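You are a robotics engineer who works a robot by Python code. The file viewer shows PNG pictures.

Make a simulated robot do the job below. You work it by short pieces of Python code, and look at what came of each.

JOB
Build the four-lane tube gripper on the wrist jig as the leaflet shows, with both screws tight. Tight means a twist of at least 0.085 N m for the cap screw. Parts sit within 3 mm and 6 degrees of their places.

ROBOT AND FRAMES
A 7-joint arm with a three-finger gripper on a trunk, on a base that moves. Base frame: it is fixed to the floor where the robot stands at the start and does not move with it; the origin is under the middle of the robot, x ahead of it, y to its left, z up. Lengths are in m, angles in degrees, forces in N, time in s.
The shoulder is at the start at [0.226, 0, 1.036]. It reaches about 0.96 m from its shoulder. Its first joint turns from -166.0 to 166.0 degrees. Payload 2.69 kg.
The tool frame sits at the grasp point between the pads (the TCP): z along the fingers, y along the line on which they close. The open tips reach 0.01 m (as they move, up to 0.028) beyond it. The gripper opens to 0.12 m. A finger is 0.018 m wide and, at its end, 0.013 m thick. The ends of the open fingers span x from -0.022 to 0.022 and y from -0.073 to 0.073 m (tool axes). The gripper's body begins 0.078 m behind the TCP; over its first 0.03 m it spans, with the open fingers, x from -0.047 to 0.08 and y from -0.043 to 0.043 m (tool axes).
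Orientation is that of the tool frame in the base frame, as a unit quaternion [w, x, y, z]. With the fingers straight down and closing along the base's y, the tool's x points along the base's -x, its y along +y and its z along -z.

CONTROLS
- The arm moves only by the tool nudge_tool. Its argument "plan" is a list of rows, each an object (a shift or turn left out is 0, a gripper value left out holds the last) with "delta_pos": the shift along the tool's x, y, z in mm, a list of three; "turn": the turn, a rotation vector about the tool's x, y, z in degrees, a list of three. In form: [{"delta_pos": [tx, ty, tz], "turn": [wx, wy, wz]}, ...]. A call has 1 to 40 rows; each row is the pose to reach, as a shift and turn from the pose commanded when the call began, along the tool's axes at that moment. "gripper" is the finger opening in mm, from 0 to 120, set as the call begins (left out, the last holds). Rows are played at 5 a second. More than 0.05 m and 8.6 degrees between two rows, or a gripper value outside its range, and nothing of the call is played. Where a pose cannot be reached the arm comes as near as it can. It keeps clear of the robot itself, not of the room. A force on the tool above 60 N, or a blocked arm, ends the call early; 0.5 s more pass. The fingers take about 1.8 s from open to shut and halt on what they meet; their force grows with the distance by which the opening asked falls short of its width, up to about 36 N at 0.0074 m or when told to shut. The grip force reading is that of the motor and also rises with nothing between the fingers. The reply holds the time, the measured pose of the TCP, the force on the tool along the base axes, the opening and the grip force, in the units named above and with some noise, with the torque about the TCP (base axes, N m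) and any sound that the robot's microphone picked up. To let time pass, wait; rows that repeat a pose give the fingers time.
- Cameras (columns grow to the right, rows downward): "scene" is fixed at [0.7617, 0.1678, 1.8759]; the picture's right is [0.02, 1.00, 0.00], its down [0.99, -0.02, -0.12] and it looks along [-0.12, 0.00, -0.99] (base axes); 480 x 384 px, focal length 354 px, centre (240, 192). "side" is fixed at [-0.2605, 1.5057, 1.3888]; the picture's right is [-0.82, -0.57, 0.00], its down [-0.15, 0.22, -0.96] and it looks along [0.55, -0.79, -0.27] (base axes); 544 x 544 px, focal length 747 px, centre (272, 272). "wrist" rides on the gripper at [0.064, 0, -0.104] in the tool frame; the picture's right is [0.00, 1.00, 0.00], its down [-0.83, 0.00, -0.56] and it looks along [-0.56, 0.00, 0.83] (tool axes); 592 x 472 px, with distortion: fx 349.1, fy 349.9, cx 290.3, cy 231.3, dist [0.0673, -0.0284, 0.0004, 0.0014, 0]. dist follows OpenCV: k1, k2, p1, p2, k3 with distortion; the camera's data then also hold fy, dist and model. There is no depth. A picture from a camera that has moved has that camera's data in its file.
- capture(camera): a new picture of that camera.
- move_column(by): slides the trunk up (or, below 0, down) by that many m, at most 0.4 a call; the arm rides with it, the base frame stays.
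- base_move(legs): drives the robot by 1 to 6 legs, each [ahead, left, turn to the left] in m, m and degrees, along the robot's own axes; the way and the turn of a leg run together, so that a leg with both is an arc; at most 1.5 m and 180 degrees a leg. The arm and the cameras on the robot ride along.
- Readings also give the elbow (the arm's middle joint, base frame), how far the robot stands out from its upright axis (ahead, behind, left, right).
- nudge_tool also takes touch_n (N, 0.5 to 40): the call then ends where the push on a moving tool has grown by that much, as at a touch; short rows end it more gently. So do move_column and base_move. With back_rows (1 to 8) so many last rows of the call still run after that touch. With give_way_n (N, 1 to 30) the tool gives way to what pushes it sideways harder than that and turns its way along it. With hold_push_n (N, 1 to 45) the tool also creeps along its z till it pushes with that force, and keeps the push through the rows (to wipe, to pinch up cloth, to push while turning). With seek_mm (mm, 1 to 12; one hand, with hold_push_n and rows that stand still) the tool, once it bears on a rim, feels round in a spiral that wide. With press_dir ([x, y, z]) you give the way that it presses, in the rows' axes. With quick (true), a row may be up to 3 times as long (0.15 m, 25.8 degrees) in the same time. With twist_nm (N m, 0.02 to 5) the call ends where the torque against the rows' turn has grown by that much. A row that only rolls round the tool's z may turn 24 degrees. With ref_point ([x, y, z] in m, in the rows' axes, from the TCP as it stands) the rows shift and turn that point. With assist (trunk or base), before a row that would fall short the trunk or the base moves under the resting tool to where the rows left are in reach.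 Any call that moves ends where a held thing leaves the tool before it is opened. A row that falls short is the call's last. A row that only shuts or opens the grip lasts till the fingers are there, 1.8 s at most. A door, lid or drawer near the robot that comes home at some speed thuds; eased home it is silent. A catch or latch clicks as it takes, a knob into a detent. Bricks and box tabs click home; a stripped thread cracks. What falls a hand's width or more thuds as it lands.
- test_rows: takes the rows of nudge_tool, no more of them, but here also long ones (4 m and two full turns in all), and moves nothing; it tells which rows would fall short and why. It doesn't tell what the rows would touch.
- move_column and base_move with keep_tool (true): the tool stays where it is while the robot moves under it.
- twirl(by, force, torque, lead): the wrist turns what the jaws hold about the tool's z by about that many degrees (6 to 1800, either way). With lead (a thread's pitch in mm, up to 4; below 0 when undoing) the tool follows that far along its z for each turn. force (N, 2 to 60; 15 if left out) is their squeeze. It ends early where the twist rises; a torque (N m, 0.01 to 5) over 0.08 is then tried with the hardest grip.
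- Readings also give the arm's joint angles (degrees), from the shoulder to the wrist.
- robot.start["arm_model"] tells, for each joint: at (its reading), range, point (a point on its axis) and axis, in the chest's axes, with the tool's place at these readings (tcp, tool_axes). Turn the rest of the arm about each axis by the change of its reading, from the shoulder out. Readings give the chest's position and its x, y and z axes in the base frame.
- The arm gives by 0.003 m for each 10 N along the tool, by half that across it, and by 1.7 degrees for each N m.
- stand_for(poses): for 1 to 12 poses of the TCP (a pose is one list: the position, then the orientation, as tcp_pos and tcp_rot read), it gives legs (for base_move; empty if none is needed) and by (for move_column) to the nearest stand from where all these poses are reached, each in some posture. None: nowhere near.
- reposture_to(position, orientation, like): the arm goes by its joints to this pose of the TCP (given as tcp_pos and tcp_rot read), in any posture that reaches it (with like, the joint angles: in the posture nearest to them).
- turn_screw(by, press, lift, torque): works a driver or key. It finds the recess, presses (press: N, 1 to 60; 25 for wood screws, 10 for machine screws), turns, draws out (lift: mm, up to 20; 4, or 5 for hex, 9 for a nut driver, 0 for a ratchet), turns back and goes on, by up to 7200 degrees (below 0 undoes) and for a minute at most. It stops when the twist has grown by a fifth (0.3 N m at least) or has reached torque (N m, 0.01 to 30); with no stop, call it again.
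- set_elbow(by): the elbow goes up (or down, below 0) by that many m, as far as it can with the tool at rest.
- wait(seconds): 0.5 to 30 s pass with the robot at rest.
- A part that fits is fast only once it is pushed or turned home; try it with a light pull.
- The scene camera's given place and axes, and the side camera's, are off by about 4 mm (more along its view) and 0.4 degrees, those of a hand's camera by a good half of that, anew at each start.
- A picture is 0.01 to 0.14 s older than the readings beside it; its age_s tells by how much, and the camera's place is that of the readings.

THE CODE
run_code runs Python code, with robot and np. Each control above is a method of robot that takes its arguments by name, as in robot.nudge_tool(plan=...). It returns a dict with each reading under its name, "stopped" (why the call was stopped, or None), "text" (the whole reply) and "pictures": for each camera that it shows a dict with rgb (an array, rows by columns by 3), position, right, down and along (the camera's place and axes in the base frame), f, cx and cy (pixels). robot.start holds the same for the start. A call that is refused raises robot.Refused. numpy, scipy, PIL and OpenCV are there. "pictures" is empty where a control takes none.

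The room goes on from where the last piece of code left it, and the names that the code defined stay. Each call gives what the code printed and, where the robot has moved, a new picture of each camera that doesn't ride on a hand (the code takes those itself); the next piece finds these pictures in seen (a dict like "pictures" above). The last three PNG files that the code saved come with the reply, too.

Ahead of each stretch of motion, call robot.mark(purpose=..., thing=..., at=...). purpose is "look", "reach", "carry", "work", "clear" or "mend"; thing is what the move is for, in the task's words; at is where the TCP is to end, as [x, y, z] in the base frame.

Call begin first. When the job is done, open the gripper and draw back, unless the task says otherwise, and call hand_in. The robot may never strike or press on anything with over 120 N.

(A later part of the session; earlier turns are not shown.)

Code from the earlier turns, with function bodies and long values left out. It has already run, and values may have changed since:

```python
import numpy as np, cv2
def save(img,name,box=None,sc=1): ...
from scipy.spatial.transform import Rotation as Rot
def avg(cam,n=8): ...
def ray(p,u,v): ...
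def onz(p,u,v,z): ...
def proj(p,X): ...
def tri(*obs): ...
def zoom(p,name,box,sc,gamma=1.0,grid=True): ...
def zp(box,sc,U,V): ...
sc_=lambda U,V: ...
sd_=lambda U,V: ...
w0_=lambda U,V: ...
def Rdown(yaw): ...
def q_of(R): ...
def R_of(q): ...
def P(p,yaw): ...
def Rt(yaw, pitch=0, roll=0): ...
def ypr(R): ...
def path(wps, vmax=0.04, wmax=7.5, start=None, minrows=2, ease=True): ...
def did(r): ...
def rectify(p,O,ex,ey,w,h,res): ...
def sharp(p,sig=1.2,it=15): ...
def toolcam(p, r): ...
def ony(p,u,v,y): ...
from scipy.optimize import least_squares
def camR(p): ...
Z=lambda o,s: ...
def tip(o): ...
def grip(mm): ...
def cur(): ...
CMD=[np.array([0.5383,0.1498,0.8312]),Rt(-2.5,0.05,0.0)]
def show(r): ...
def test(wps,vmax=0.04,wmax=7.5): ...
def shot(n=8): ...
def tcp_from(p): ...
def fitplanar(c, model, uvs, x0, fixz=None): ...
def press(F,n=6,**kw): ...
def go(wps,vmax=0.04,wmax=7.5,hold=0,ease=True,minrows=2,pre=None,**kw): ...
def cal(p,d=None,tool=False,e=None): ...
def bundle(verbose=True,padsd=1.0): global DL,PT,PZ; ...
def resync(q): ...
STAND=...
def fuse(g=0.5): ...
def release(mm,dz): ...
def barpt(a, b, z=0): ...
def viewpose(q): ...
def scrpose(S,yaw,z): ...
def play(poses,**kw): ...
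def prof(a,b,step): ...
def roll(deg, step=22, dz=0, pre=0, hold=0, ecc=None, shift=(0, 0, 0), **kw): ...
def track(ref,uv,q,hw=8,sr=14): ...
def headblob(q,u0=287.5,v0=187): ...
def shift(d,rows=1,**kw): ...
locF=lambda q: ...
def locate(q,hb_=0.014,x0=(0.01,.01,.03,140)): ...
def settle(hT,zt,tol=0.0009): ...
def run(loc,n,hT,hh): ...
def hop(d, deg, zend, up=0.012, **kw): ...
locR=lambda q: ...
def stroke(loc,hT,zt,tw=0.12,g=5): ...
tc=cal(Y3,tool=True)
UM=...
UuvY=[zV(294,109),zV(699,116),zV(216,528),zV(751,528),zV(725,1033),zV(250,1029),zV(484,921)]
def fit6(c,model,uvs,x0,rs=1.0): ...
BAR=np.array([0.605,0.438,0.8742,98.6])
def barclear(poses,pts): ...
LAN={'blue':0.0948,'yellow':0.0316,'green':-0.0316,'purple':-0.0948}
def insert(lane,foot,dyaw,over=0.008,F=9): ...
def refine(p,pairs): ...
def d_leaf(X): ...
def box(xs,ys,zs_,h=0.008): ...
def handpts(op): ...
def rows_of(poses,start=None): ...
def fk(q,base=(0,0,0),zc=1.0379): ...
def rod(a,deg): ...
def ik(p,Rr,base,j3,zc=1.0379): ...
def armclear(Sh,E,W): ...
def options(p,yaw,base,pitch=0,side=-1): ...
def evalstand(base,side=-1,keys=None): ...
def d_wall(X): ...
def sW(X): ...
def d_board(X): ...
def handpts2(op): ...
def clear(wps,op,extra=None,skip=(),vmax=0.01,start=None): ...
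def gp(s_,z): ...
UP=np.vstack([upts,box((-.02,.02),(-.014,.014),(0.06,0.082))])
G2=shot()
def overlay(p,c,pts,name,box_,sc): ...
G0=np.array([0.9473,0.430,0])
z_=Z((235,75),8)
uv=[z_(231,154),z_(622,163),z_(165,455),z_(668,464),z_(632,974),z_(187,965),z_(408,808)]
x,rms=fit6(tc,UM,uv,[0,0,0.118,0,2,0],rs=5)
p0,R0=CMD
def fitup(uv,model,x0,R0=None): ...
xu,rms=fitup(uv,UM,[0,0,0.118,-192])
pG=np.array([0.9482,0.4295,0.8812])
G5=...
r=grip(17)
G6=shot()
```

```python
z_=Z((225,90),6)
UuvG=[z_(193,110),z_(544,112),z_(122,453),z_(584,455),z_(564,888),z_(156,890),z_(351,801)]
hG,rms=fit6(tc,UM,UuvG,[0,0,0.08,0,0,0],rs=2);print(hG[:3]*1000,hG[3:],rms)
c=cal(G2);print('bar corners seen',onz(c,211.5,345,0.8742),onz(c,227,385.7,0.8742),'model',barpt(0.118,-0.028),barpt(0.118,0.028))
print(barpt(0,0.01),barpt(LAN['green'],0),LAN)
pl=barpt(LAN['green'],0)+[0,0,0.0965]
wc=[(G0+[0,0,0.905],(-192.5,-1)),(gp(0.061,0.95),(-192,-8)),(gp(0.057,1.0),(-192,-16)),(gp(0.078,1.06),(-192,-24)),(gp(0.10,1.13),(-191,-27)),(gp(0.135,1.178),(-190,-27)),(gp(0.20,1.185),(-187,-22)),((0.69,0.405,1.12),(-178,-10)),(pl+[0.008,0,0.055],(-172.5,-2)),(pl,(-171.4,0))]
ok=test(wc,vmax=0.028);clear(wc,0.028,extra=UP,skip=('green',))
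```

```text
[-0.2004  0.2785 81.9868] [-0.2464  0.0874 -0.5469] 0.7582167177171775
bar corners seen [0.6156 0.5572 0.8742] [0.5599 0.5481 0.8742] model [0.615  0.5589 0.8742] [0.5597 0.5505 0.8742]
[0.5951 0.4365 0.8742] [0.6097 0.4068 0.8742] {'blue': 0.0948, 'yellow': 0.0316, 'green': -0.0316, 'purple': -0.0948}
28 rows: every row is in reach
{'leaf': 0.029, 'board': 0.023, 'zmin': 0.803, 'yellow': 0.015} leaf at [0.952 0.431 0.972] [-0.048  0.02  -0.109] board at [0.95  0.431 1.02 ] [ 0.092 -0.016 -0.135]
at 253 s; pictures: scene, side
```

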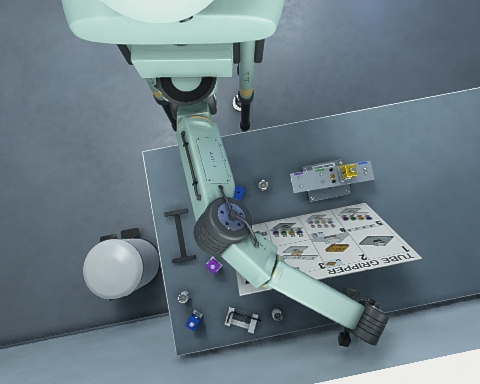

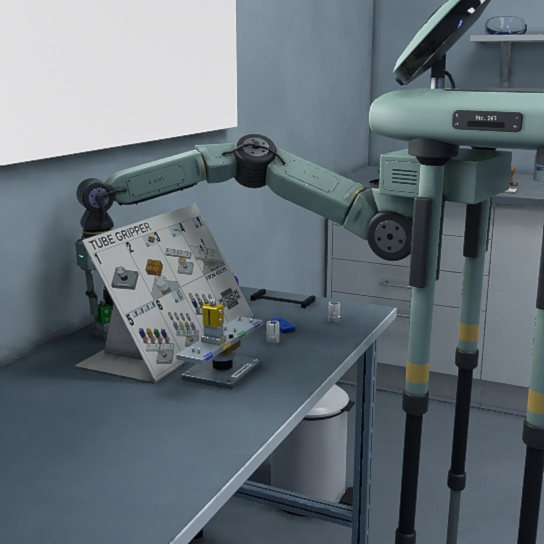

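```python
robot.mark(purpose='carry',thing='green unit',at=[0.6097,0.4068,0.956])
r=go(wc,vmax=0.028)
fuse(0.5)
G7=shot(); zoom(G7,'g7.png',(0,0,592,300),2.2,gamma=0.9)
```

```text
t 259.6 p [0.6097 0.406  0.9694] ypr [-171.62    0.01    0.11] | p-cmd [-0.  -0.8 -1.3] [-0.22  0.01  0.11] F [0.2, 0.8, -0.8] T [0.02, -0.05, 0.02] open 0.028 gf 35.8 
   J [1.1, 106.2, -72.5, 118.2, -67.3, 97.2, 112.6] elb [0.7644, 0.0871, 1.1498] stopped: None
    ["joints allow a turn about the tool's z of: [60.0, -290.0]"]
fused by [-0.4 -0.2 -0.5] -> [0.6093 0.4065 0.9702] [-171.44   -0.      0.03]
cam-derived minus reading [-1.7  0.6  0.8] [ 0.12 -0.02  0.05]
at 260 s; pictures: scene, side, g7.png
```

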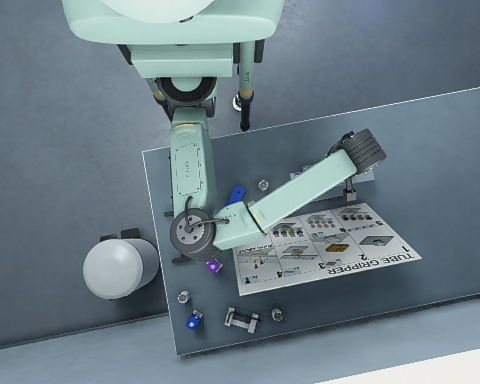

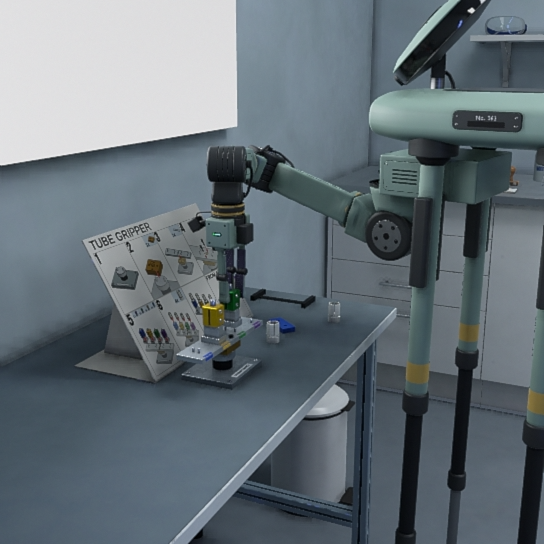

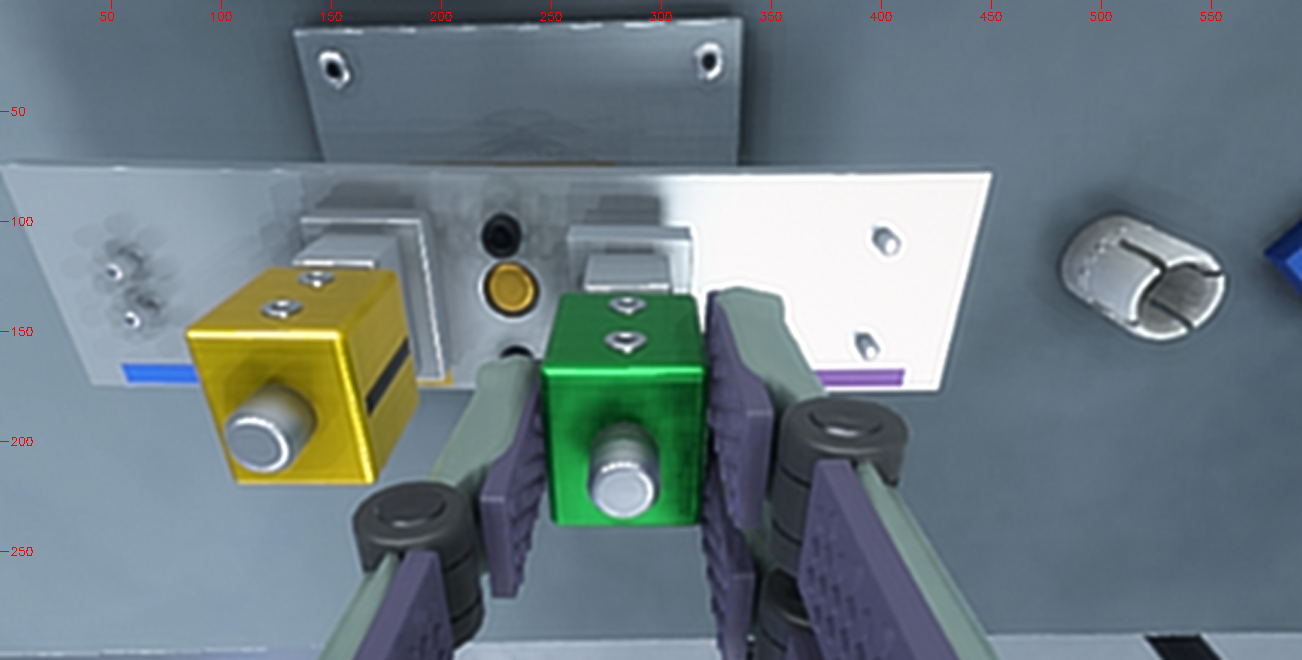

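```python
zoom(G7,'a.png',(0,60,130,190),8); zoom(G7,'b.png',(350,60,480,190),8,gamma=1.6); zoom(G7,'c.png',(225,90,345,260),6)
```

```text
at 260 s; pictures: a.png, b.png, c.png
```

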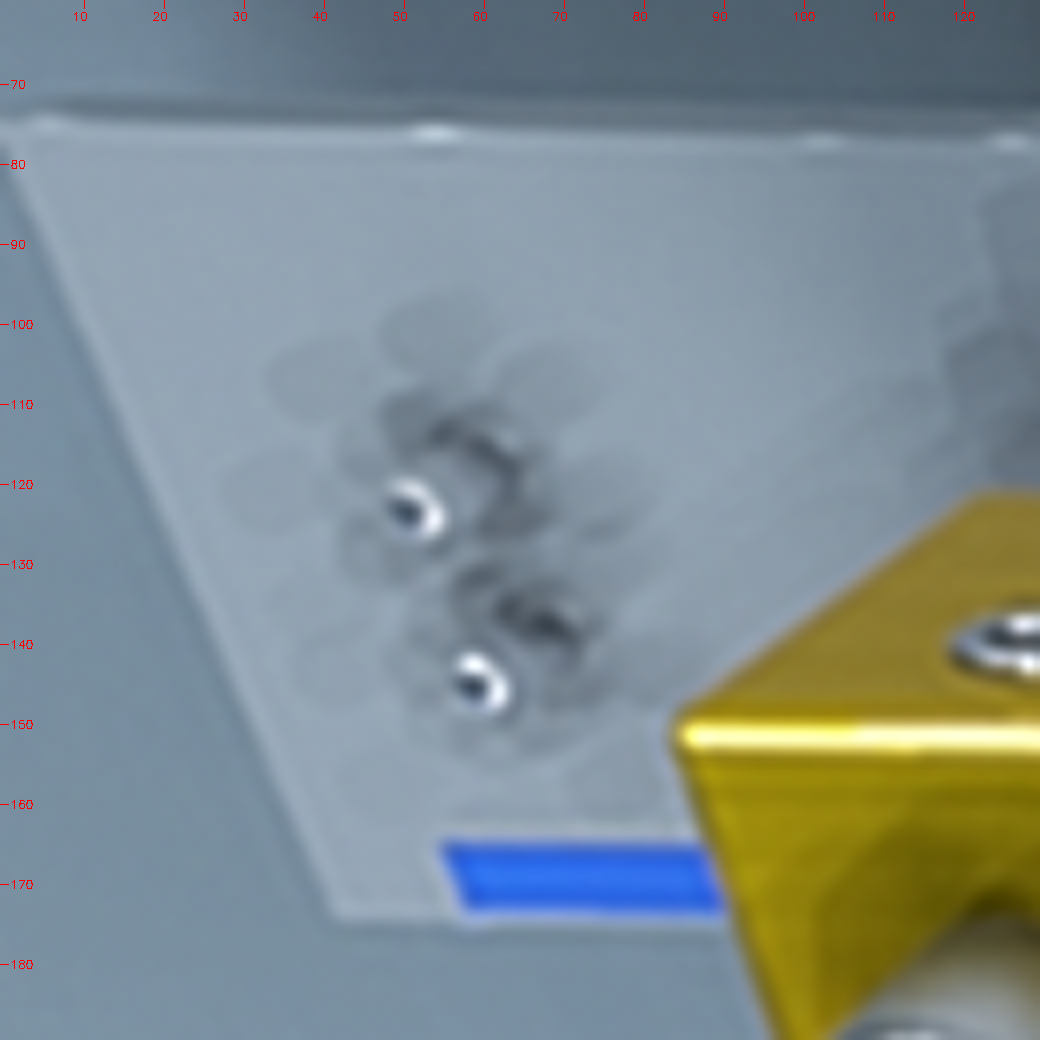

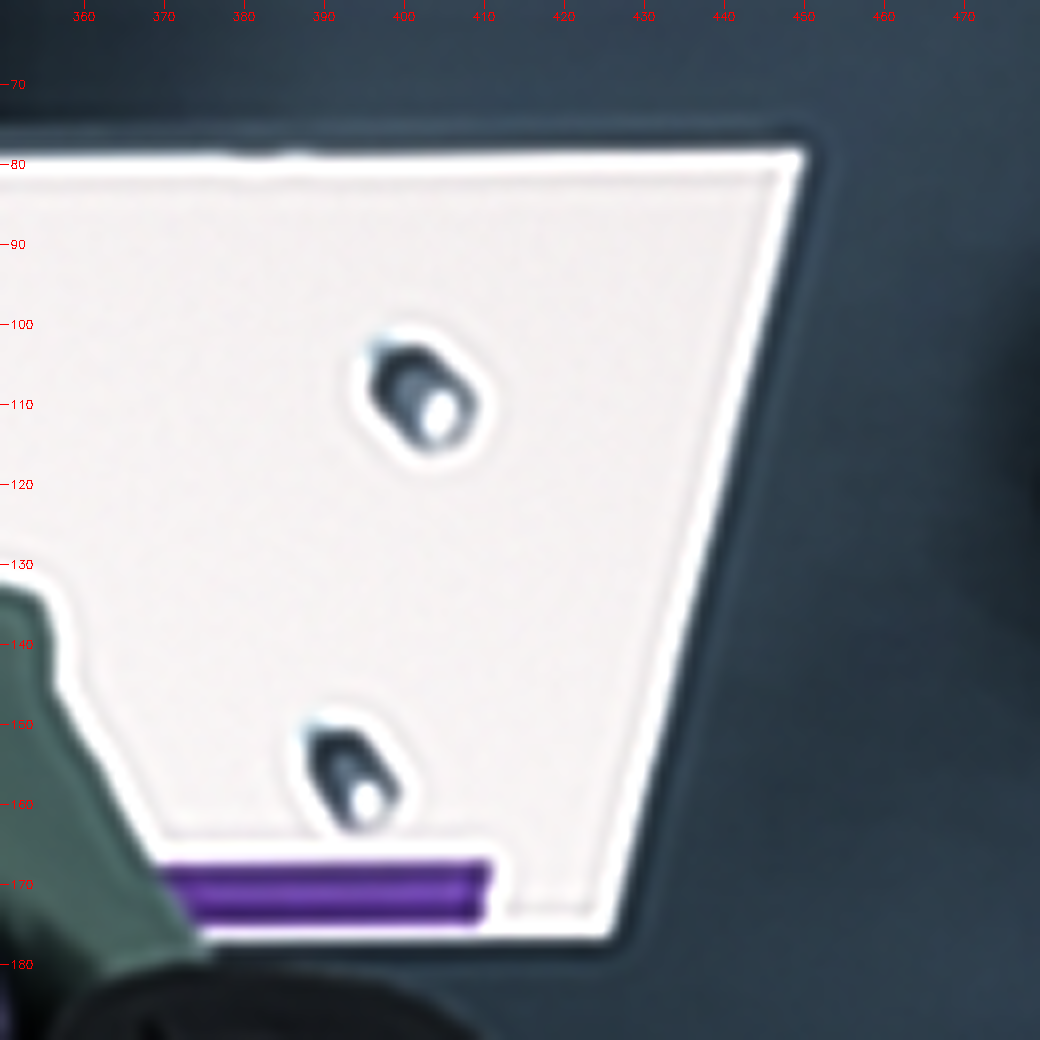

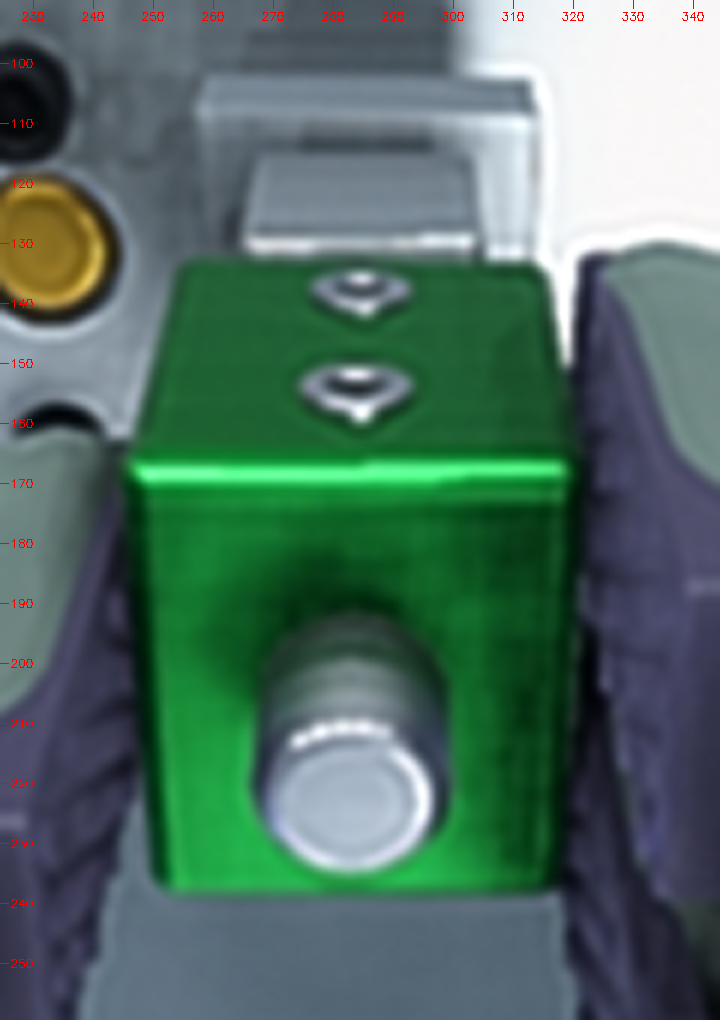

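```python
za_=Z((0,60),8);zb_=Z((350,60),8);z_=Z((225,90),6)
def bm(a,b,h=0): return [-b,-a,-h]
mod=[bm(.118,.028),bm(-.118,-.028),bm(-.118,.028),bm(.0948,-.0062,.008),bm(.0948,.0062,.008),bm(-.0948,-.0135,.008),bm(-.0948,.0135,.008),bm(.1078,.0216),bm(.1078,.027),bm(-.1078,.0216),bm(-.1078,.027)]
uv=[za_(330,918),zb_(802,152),zb_(612,936),za_(412,508),za_(476,683),zb_(443,416),zb_(370,802),za_(440,843),za_(463,912),zb_(492,860),zb_(483,923)]
xb,rms=fit6(tc,mod,uv,[0,0.03,0.096,0,0,0],rs=0.5);print(xb[:3]*1000,xb[3:],rms)
Rx=Rot.from_rotvec(xb[3:],degrees=True)
print((proj(tc,xb[:3]+Rx.apply(mod))-np.array(uv)).round(1).tolist())
lane=xb[:3]+Rx.apply(bm(LAN['green'],0));print('lane',lane*1000)
UuvG=[z_(195,110),z_(541,113),z_(124,464),z_(581,464),z_(562,890),z_(156,892),z_(351,801)]
hG,rms=fit6(tc,UM,UuvG,[0,0,0.08,0,0,0],rs=2);print(hG[:3]*1000,hG[3:],rms)
print('world bar',CMD[0]+CMD[1]@xb[:3],ypr(CMD[1]@Rx.as_matrix()))
# the seated yellow unit as a check
zy=Z((0,0),2.2)
print(proj(tc,xb[:3]+Rx.apply(np.array(bm(LAN['yellow'],0))+UM))*2.2)
```

```text
[ -0.5983 -31.5517  95.9149] [ 0.2771  0.0873 -0.1359] 0.3364839692517529
[[0.0, 0.5], [0.8, -0.2], [-0.2, 0.1], [-0.1, -0.5], [0.6, 0.1], [-0.3, -0.1], [-0.4, -0.2], [-0.4, 0.2], [0.1, -0.1], [0.2, 0.0], [-0.5, 0.3]]
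lane [-0.5232  0.0478 96.0677]
[-0.4159  0.2044 83.1087] [-0.2336  0.6616 -0.5286] 0.5849513047163243
world bar [0.604  0.4376 0.8743] [-171.3058   -0.0878   -0.2428]
[[297.0442 218.1705]
 [419.0241 220.196 ]
 [181.442  329.0343]
 [340.5276 331.1486]
 [375.0569 485.251 ]
 [235.3347 484.7831]
 [259.1542 443.4031]]
at 260 s; pictures: none, as the robot has not moved
```

```python
robot.mark(purpose='work',thing='green unit',at=[0.6095,0.4065,0.956])
r=insert(lane,np.array([-0.0003,0.00022,0.082]),0.3,over=0.006)
G8=shot(); zoom(G8,'g8.png',(0,0,592,300),2.2,gamma=0.9)
d=avg('side',8); zoom(d,'sd.png',(165,280,275,390),9)
```

```text
went down 13.6 of 14.1
t 261.8 p [0.6105 0.406  0.9566] ypr [-171.62    0.01    0.11] | p-cmd [ 1.5 -0.7  0. ] [0.12 0.01 0.08] F [-0.2, 0.5, -1.9] T [-0.02, 0.05, -0.01] open 0.028 gf 35.5 
   J [1.3, 105.5, -73.9, 119.1, -68.6, 96.0, 112.8] elb [0.7677, 0.0851, 1.138] stopped: stopped in row 8: the force on the tool changed by as much as was asked; the commanded pose now lies on the row's line, as far along as the tool got
    ["joints allow a turn about the tool's z of: [60.0, -290.0]", 'heard: snap', "stopped in row 8: the force on the tool changed by as much as was asked; the commanded pose now lies on the row's line, as far along as the tool got"]
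cam-derived minus reading [-1.9  0.1 -0.2] [ 0.09 -0.12 -0.08]
at 262 s; pictures: scene, side, g8.png, sd.png
```

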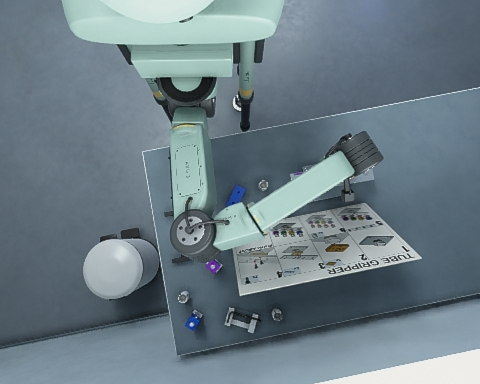

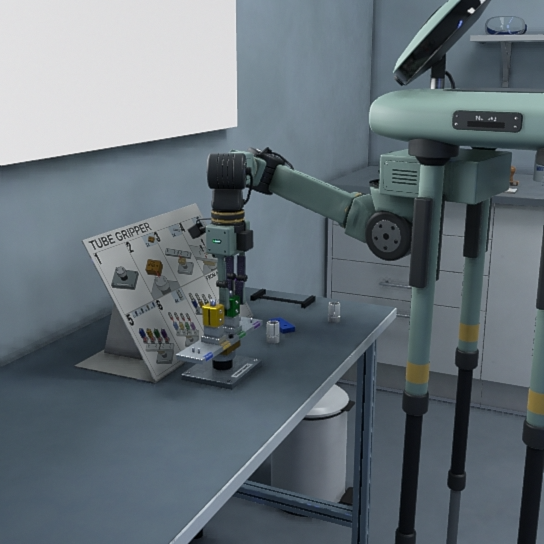

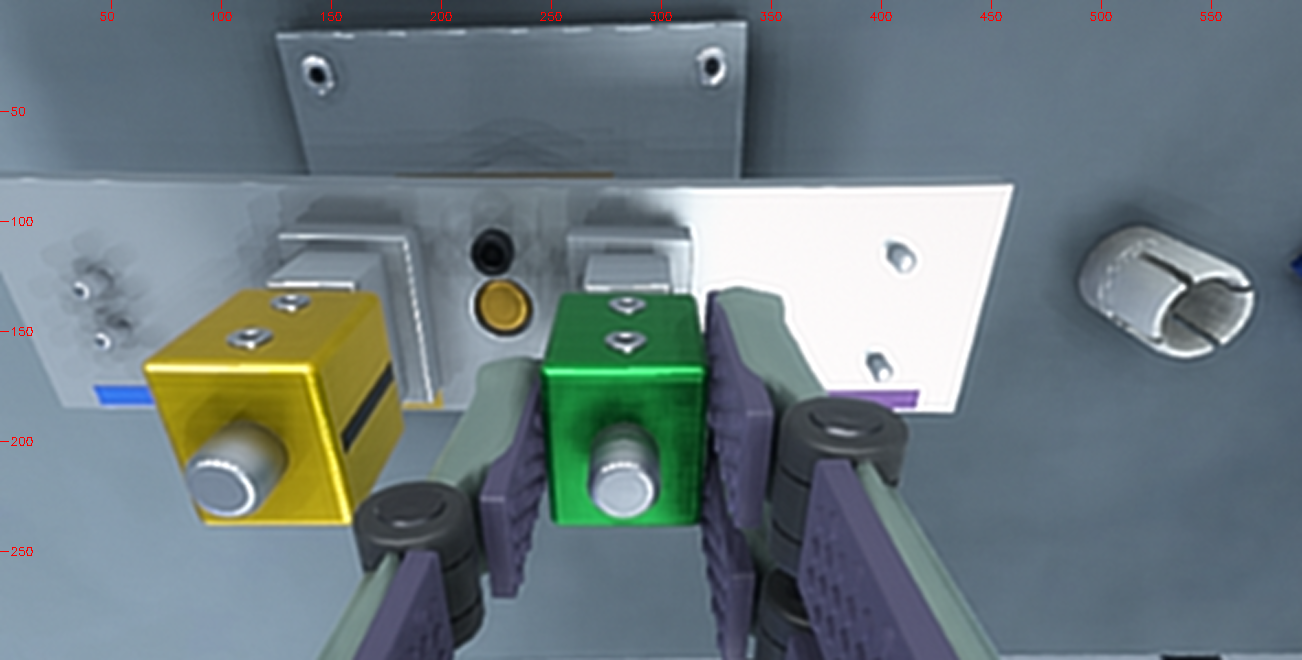

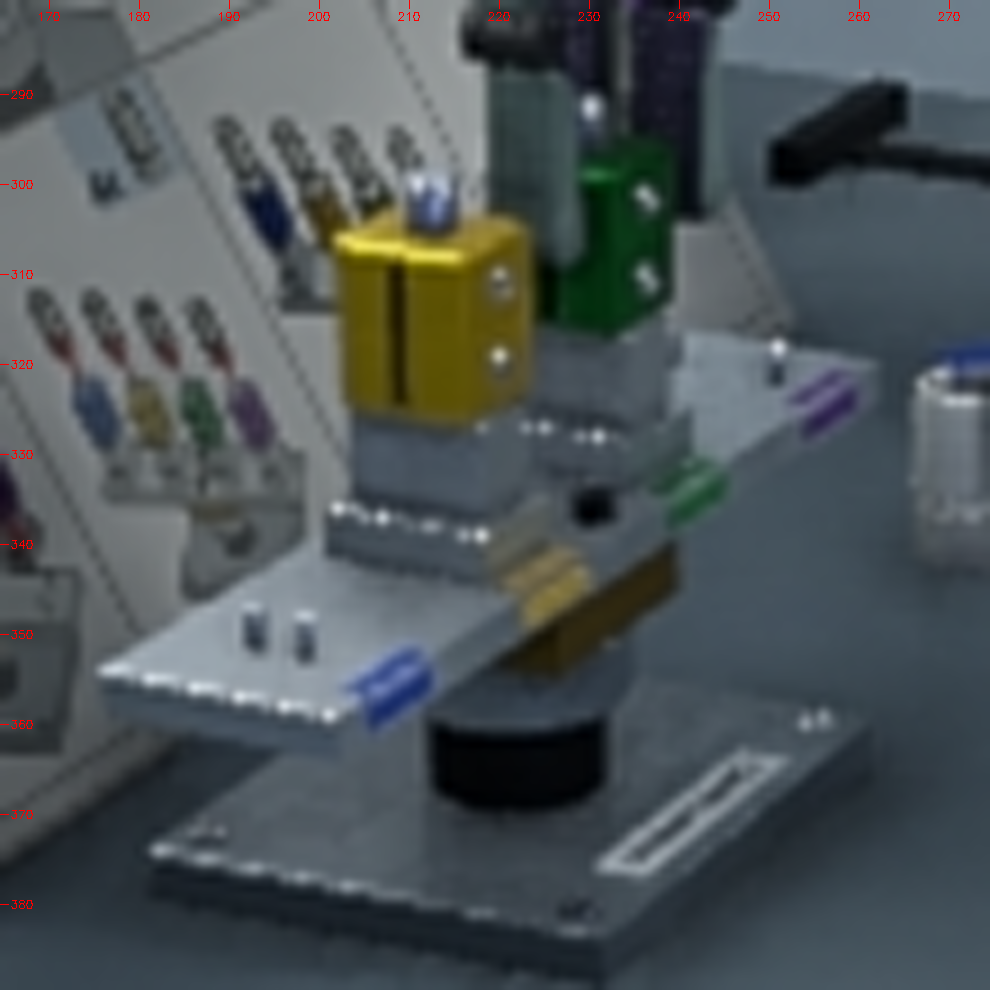

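```python
robot.mark(purpose='clear',thing='green unit',at=[0.61,0.406,1.0])
r=grip(44); fuse(0.5)
STAND['green']=(0.6095,0.4065,0.958)
p0=CMD[0].copy();B0=np.array([1.004,0.037,0])
wb=[(p0+[0,0,0.042],-171.7),((0.64,0.35,1.02),-178),((0.73,0.19,1.01),-192),((0.85,0.06,0.99),(-203,-4)),((0.965,0.036,0.955),(-209,-5)),(B0+[0,0,0.922],(-210,-3))]
ok=test(wb,vmax=0.035);clear(wb,0.044,skip=('green',))
```

```text
t 263.3 p [0.6096 0.406  0.9594] ypr [-171.62    0.01    0.11] | p-cmd [ 0.6 -0.7  2.8] [0.12 0.01 0.08] F [-0.9, 0.3, -0.5] T [0.02, -0.01, 0.01] open 0.0442 gf 0.1 
   J [1.2, 105.6, -73.7, 119.0, -68.3, 96.1, 112.9] elb [0.7683, 0.0881, 1.1452] stopped: None
    ['mean force: [0.09, 0.16, -0.44]', "joints allow a turn about the tool's z of: [60.0, -290.0]"]
fused by [-0.3 -0.2  2.9] -> [0.6087 0.4065 0.9595] [-171.7     0.01    0.04]
21 rows: every row is in reach
{'leaf': 0.034, 'board': 0.039, 'zmin': 0.893, 'yellow': 0.007, 'blue': 0.01, 'c3': 0.048} leaf at [0.795 0.102 1.   ] [ 0.009 -0.036  0.028] board at [1.004 0.037 0.922] [ 0.044 -0.028 -0.26 ]
at 263 s; pictures: scene, side
```

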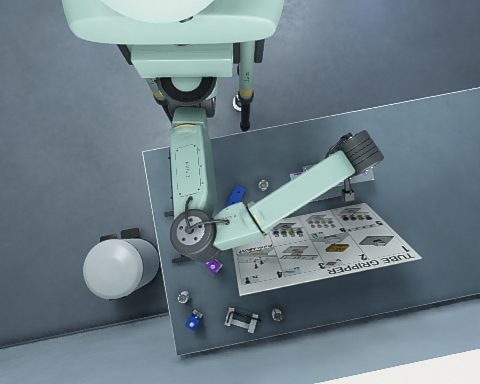

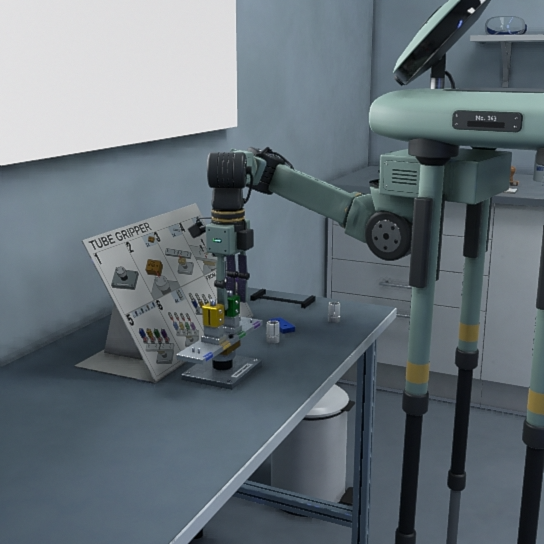

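```python
robot.mark(purpose='reach',thing='blue unit',at=[1.004,0.037,0.881])
r=go(wb,vmax=0.035); fuse(0.5)
BL1=shot(); zoom(BL1,'bl1.png',(0,0,592,472),2); zoom(BL1,'bl1z.png',(235,70,335,210),8,gamma=0.7)
```

```text
t 267.9 p [1.0039 0.0357 0.9217] ypr [149.85  -2.9    0.17] | p-cmd [-0.1 -1.3 -0.3] [-0.15  0.1   0.17] F [-0.3, 0.4, 0.2] T [-0.02, -0.01, 0.01] open 0.0442 gf 0.0 
   J [44.0, 101.2, -84.8, 83.0, -82.2, 95.6, 69.9] elb [0.7007, -0.1596, 1.1123] stopped: None
    ["joints allow a turn about the tool's z of: [110.0, -240.0]"]
fused by [-0.5 -0.4 -0.1] -> [1.0035 0.0366 0.9219] [149.99  -2.97   0.05]
cam-derived minus reading [-1.9  0.8  0.4] [0.26 0.03 0.08]
at 268 s; pictures: scene, side, bl1.png, bl1z.png
```

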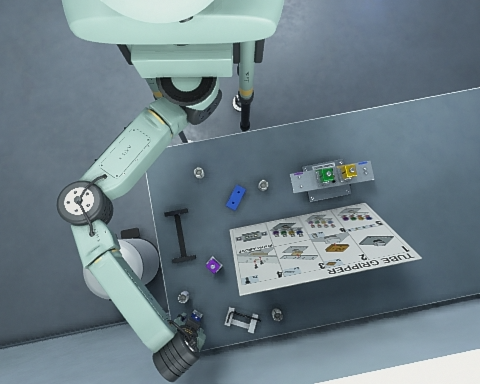

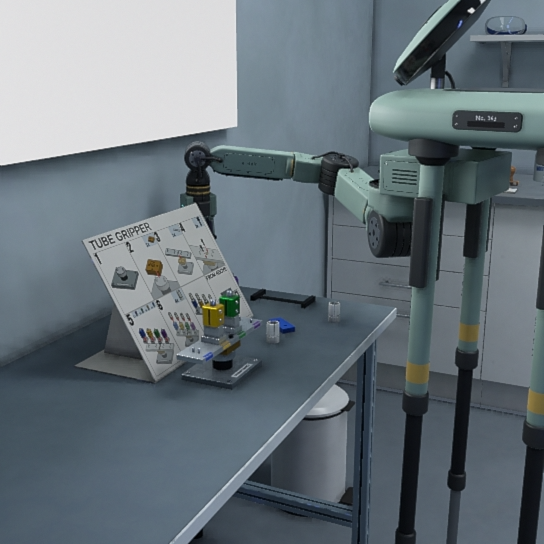

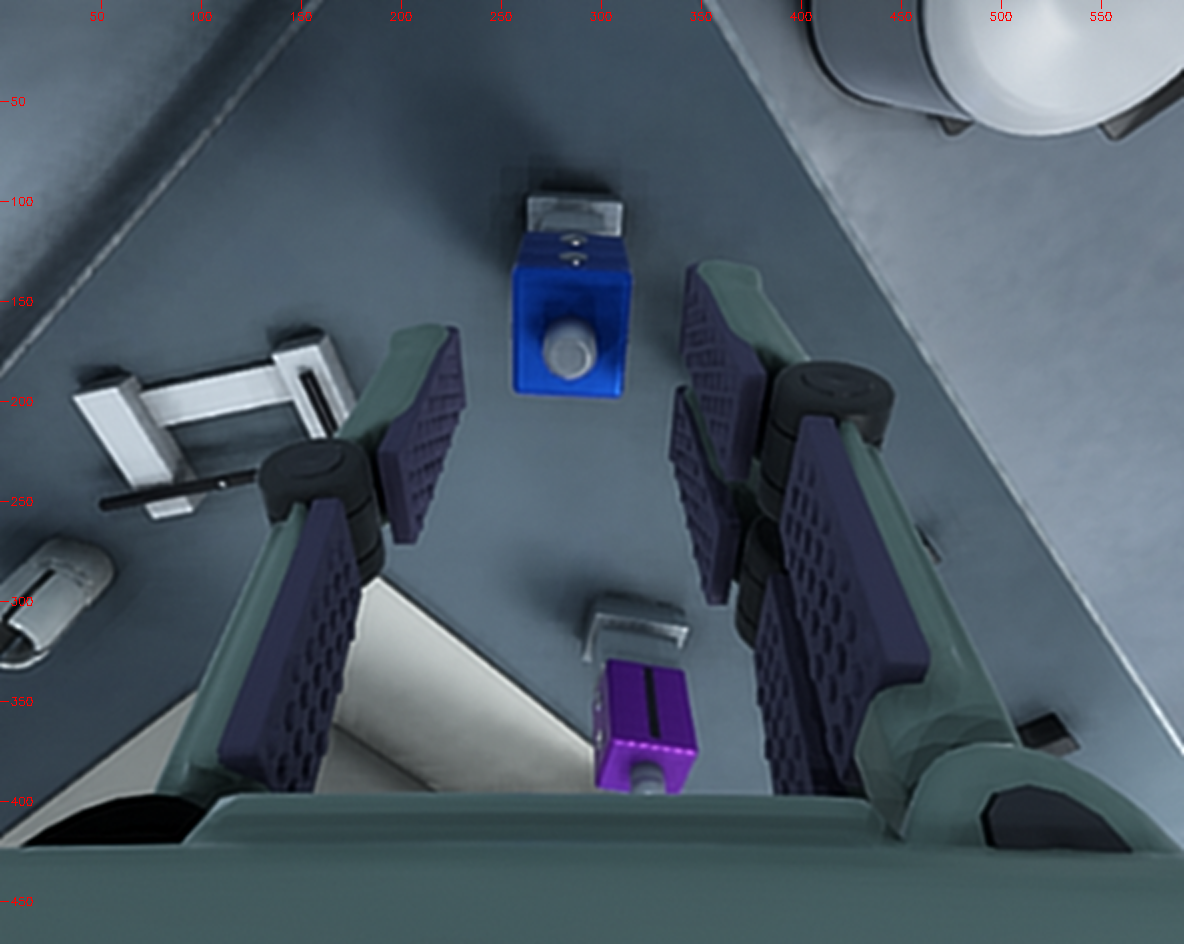

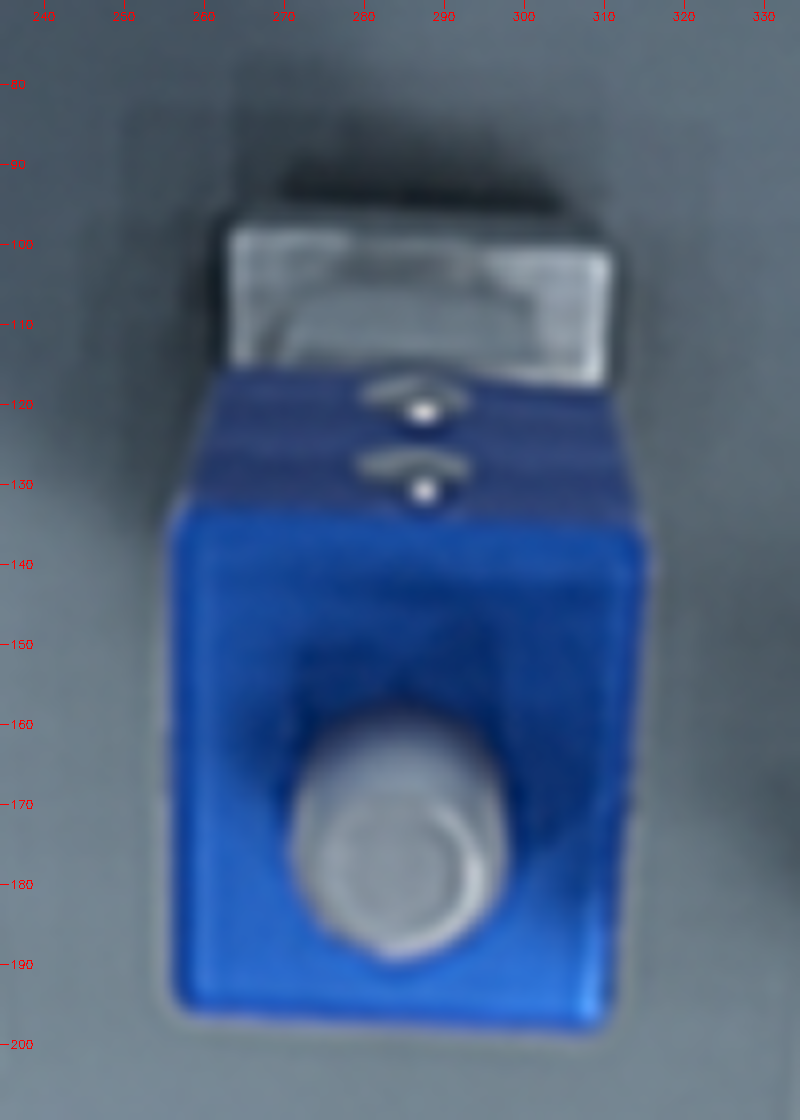

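```python
z_=Z((235,70),8)
uv=[z_(229,229),z_(614,252),z_(172,510),z_(652,535),z_(611,1031),z_(174,1013),z_(399,868)]
xu,rms=fitup(uv,UM,[0,0,0.12,-211]);w_=CMD[0]+CMD[1]@xu[:3];print(xu,rms,'world',w_)
assert rms<0.9 and abs(w_[2]-0.8005)<0.004
pB=np.r_[w_[:2],0.8812]
r=go([(pB+[0,0,0.018],(xu[3],-0.4)),(pB,(xu[3],0))],vmax=0.012)
assert not r['stopped']
BL2=shot();t_,m_=track(G5,(284.3,222.5),BL2,hw=20,sr=12);print('spigot',t_,m_)
zoom(BL2,'a.png',(225,90,345,260),5,gamma=0.7)
assert abs(t_[0]-284)<7 and abs(t_[1]-223)<9
r=grip(17)
BL3=shot(); zoom(BL3,'bl3.png',(225,90,345,260),6,gamma=0.7)
```

```text
[  -0.0067   -0.0004    0.1221 -212.2851] 0.45997372288582966 world [1.0033 0.037  0.7996]
t 269.4 p [1.0055 0.0371 0.8797] ypr [147.59  -0.47  -0.02] | p-cmd [ 2.2  0.1 -1.5] [-0.13 -0.47 -0.02] F [0.1, -0.5, 0.2] T [0.0, 0.02, 0.03] open 0.0442 gf 0.0 
   J [43.7, 97.9, -87.3, 82.5, -82.9, 93.5, 71.5] elb [0.7013, -0.1631, 1.09] stopped: None
    ["joints allow a turn about the tool's z of: [100.0, -240.0]"]
cam-derived minus reading [-2.5  0.1  0.9] [0.31 0.03 0.01]
spigot [287.474  222.4967] 0.5903485
t 270.4 p [1.0054 0.037  0.8798] ypr [147.84   0.14  -0.08] | p-cmd [ 2.1  0.  -1.4] [ 0.13  0.14 -0.08] F [-0.6, -0.3, -0.3] T [0.03, 0.03, 0.0] open 0.0279 gf 35.7 
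   J [43.6, 97.8, -87.2, 82.2, -82.6, 93.7, 71.2] elb [0.7025, -0.1634, 1.0882] stopped: None
    ['mean force: [-0.11, -0.02, -0.08]', "joints allow a turn about the tool's z of: [100.0, -240.0]"]
cam-derived minus reading [-2.1  0.4 -0.1] [ 0.12 -0.13  0.02]
at 270 s; pictures: scene, side, a.png, bl3.png
```

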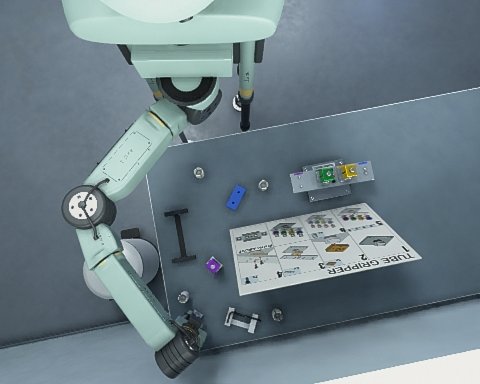

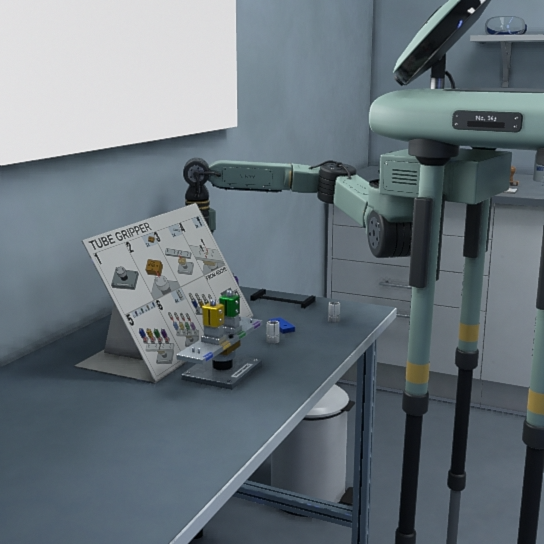

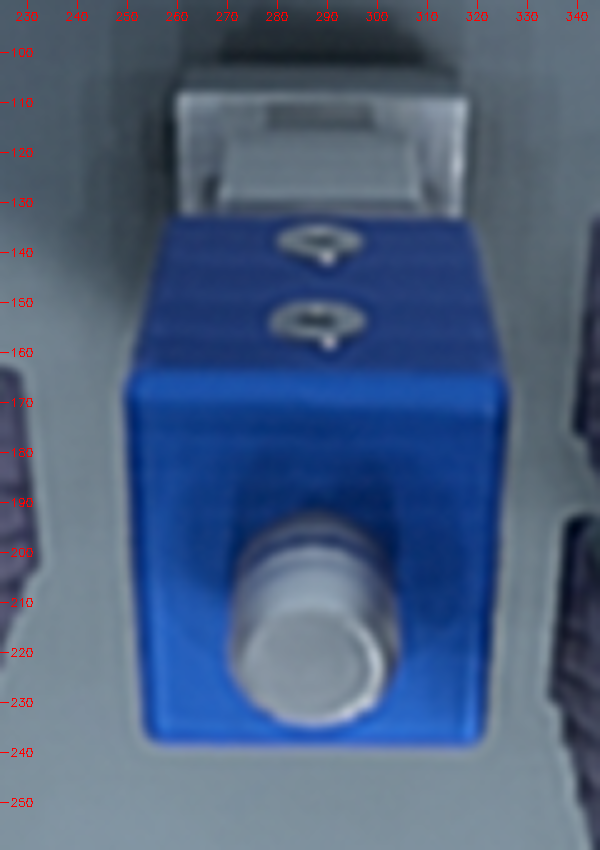

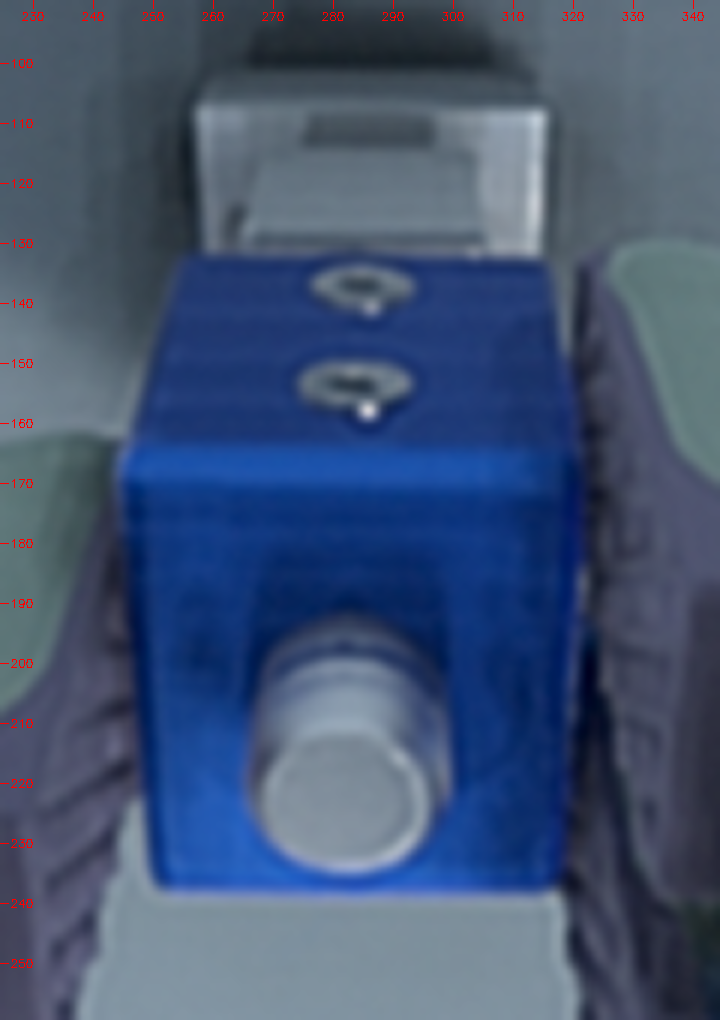

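```python
z_=Z((225,90),6)
UuvB=[z_(195,106),z_(547,110),z_(119,458),z_(583,460),z_(562,889),z_(153,890),z_(346,803)]
hB,rms=fit6(tc,UM,UuvB,[0,0,0.08,0,0,0],rs=2);print(hB[:3]*1000,hB[3:],rms)
BAR[:]=[0.6045,0.4378,0.8742,98.65]
pl=barpt(LAN['blue'],0)+[0,0,0.0965];p0=CMD[0].copy()
wc=[(p0+[0,0,0.025],(-212,-1)),((0.985,0.035,0.96),(-210,-5)),((0.86,0.05,1.01),(-203,-4)),((0.73,0.18,1.04),-191),((0.655,0.38,1.06),-179),(pl+[0.012,-0.005,0.075],-172.5),(pl+[0,0,0.03],-171.4),(pl,-171.35)]
ok=test(wc,vmax=0.035);clear(wc,0.028,extra=UP,skip=('blue',))
```

```text
[ 0.1587  0.5251 82.0515] [-0.5783  0.5446 -0.4886] 0.7712184504781859
27 rows: every row is in reach
{'leaf': 0.04, 'board': 0.038, 'zmin': 0.803, 'yellow': 0.013, 'purple': 0.041, 'green': 0.019, 'c3': 0.023} leaf at [0.77  0.121 1.031] [ 0.02  -0.014  0.082] board at [1.001 0.037 0.923] [ 0.035 -0.038 -0.26 ]
at 270 s; pictures: scene, side
```

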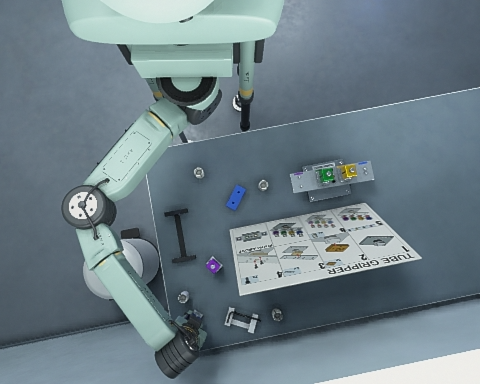

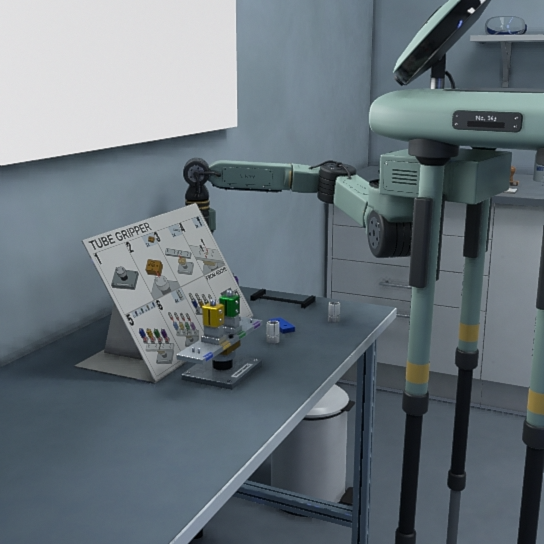

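```python
wc[4]=((0.66,0.38,1.066),-179);wc[5]=(pl+[0.012,-0.003,0.082],-172.5)
clear(wc,0.028,extra=UP,skip=('blue',))
robot.mark(purpose='carry',thing='blue unit',at=[float(pl[0]),float(pl[1]),0.956])
r=go(wc,vmax=0.035); fuse(0.5)
BL4=shot(); zoom(BL4,'bl4.png',(100,0,592,300),2.6); zoom(BL4,'a.png',(215,60,345,260),6)
```

```text
{'leaf': 0.041, 'board': 0.038, 'zmin': 0.803, 'yellow': 0.015, 'purple': 0.041, 'green': 0.025, 'c3': 0.023} leaf at [0.77 0.12 1.03] [ 0.02  -0.014  0.082] board at [1.001 0.037 0.923] [ 0.035 -0.038 -0.26 ]
t 276.3 p [0.5926 0.5316 0.9696] ypr [-171.28    0.11   -0.01] | p-cmd [ 2.4  0.1 -1.1] [ 0.07  0.11 -0.01] F [0.0, 0.0, -0.5] T [-0.02, 0.04, -0.01] open 0.0279 gf 36.0 
   J [-18.6, 109.2, -82.3, 97.2, -69.9, 94.8, 109.2] elb [0.7298, 0.1974, 1.1651] stopped: None
    ["joints allow a turn about the tool's z of: [70.0, -280.0]"]
fused by [ 0.8 -0.2 -0.9] -> [0.591  0.5313 0.9698] [-171.31    0.02    0.01]
cam-derived minus reading [-1.7 -0.9 -1.3] [ 0.17 -0.07  0.09]
at 276 s; pictures: scene, side, bl4.png, a.png
```

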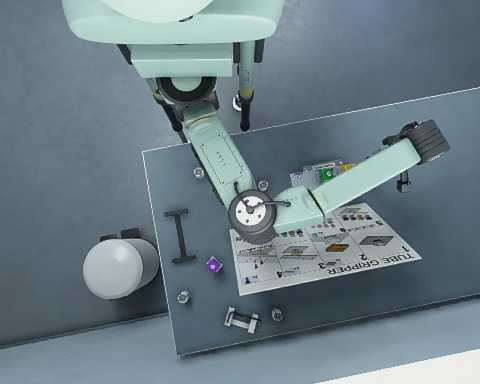

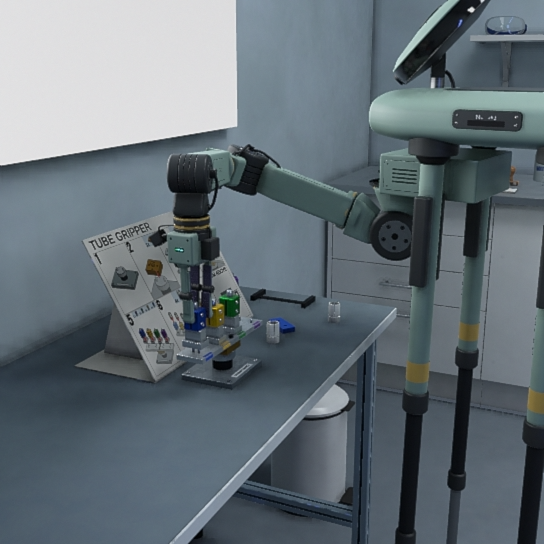

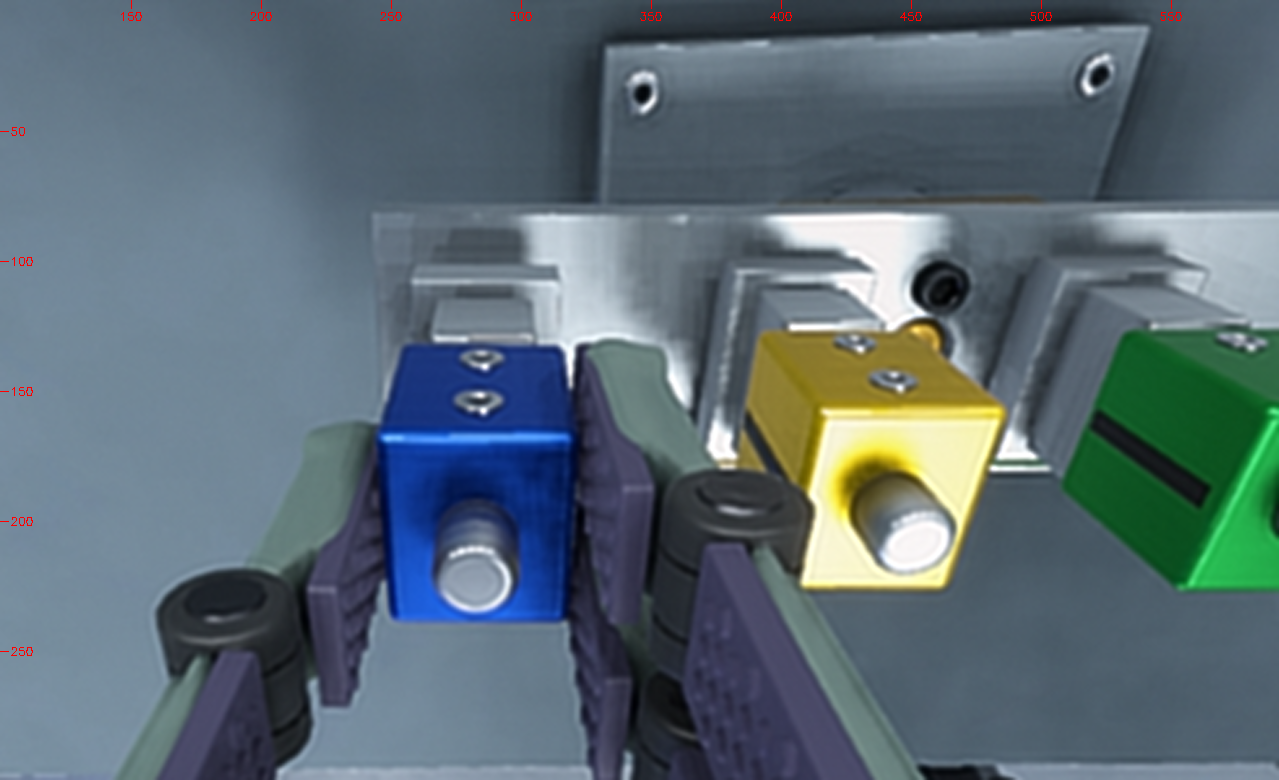

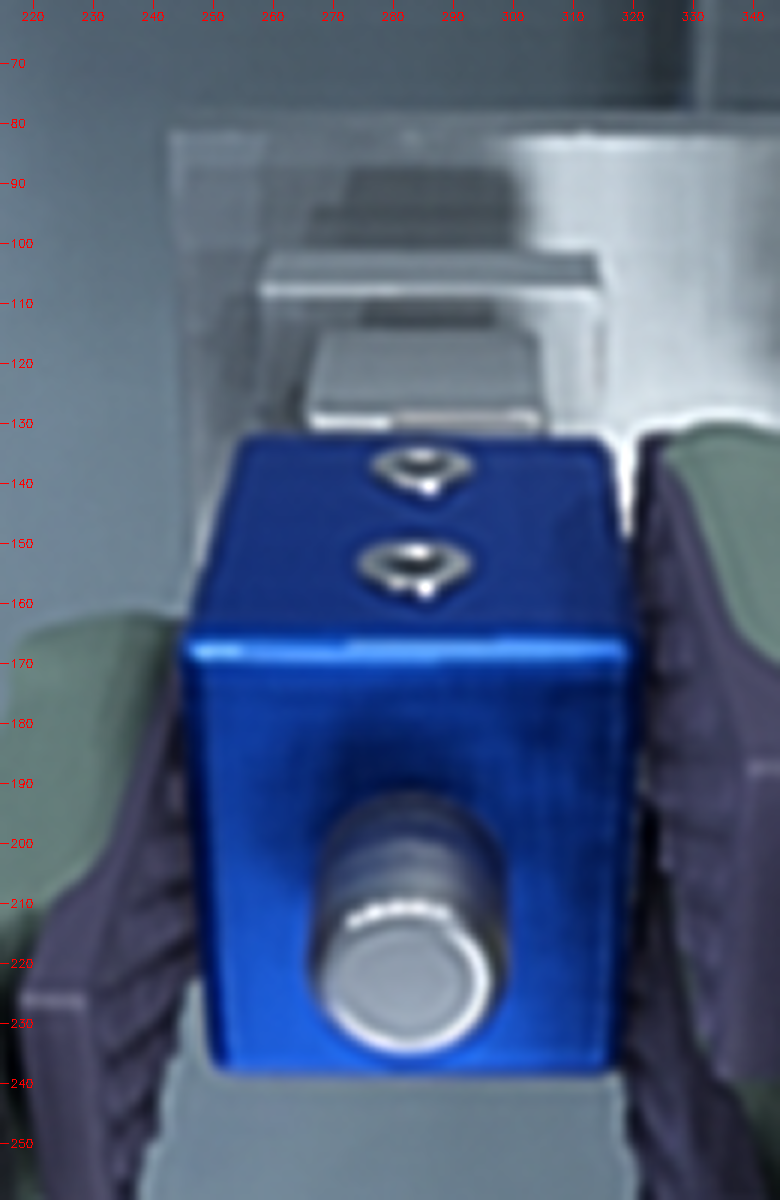

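```python
zoom(BL4,'b.png',(360,65,500,240),6,gamma=1.2); zoom(BL4,'c.png',(470,65,592,240),6)
```

```text
at 276 s; pictures: b.png, c.png
```

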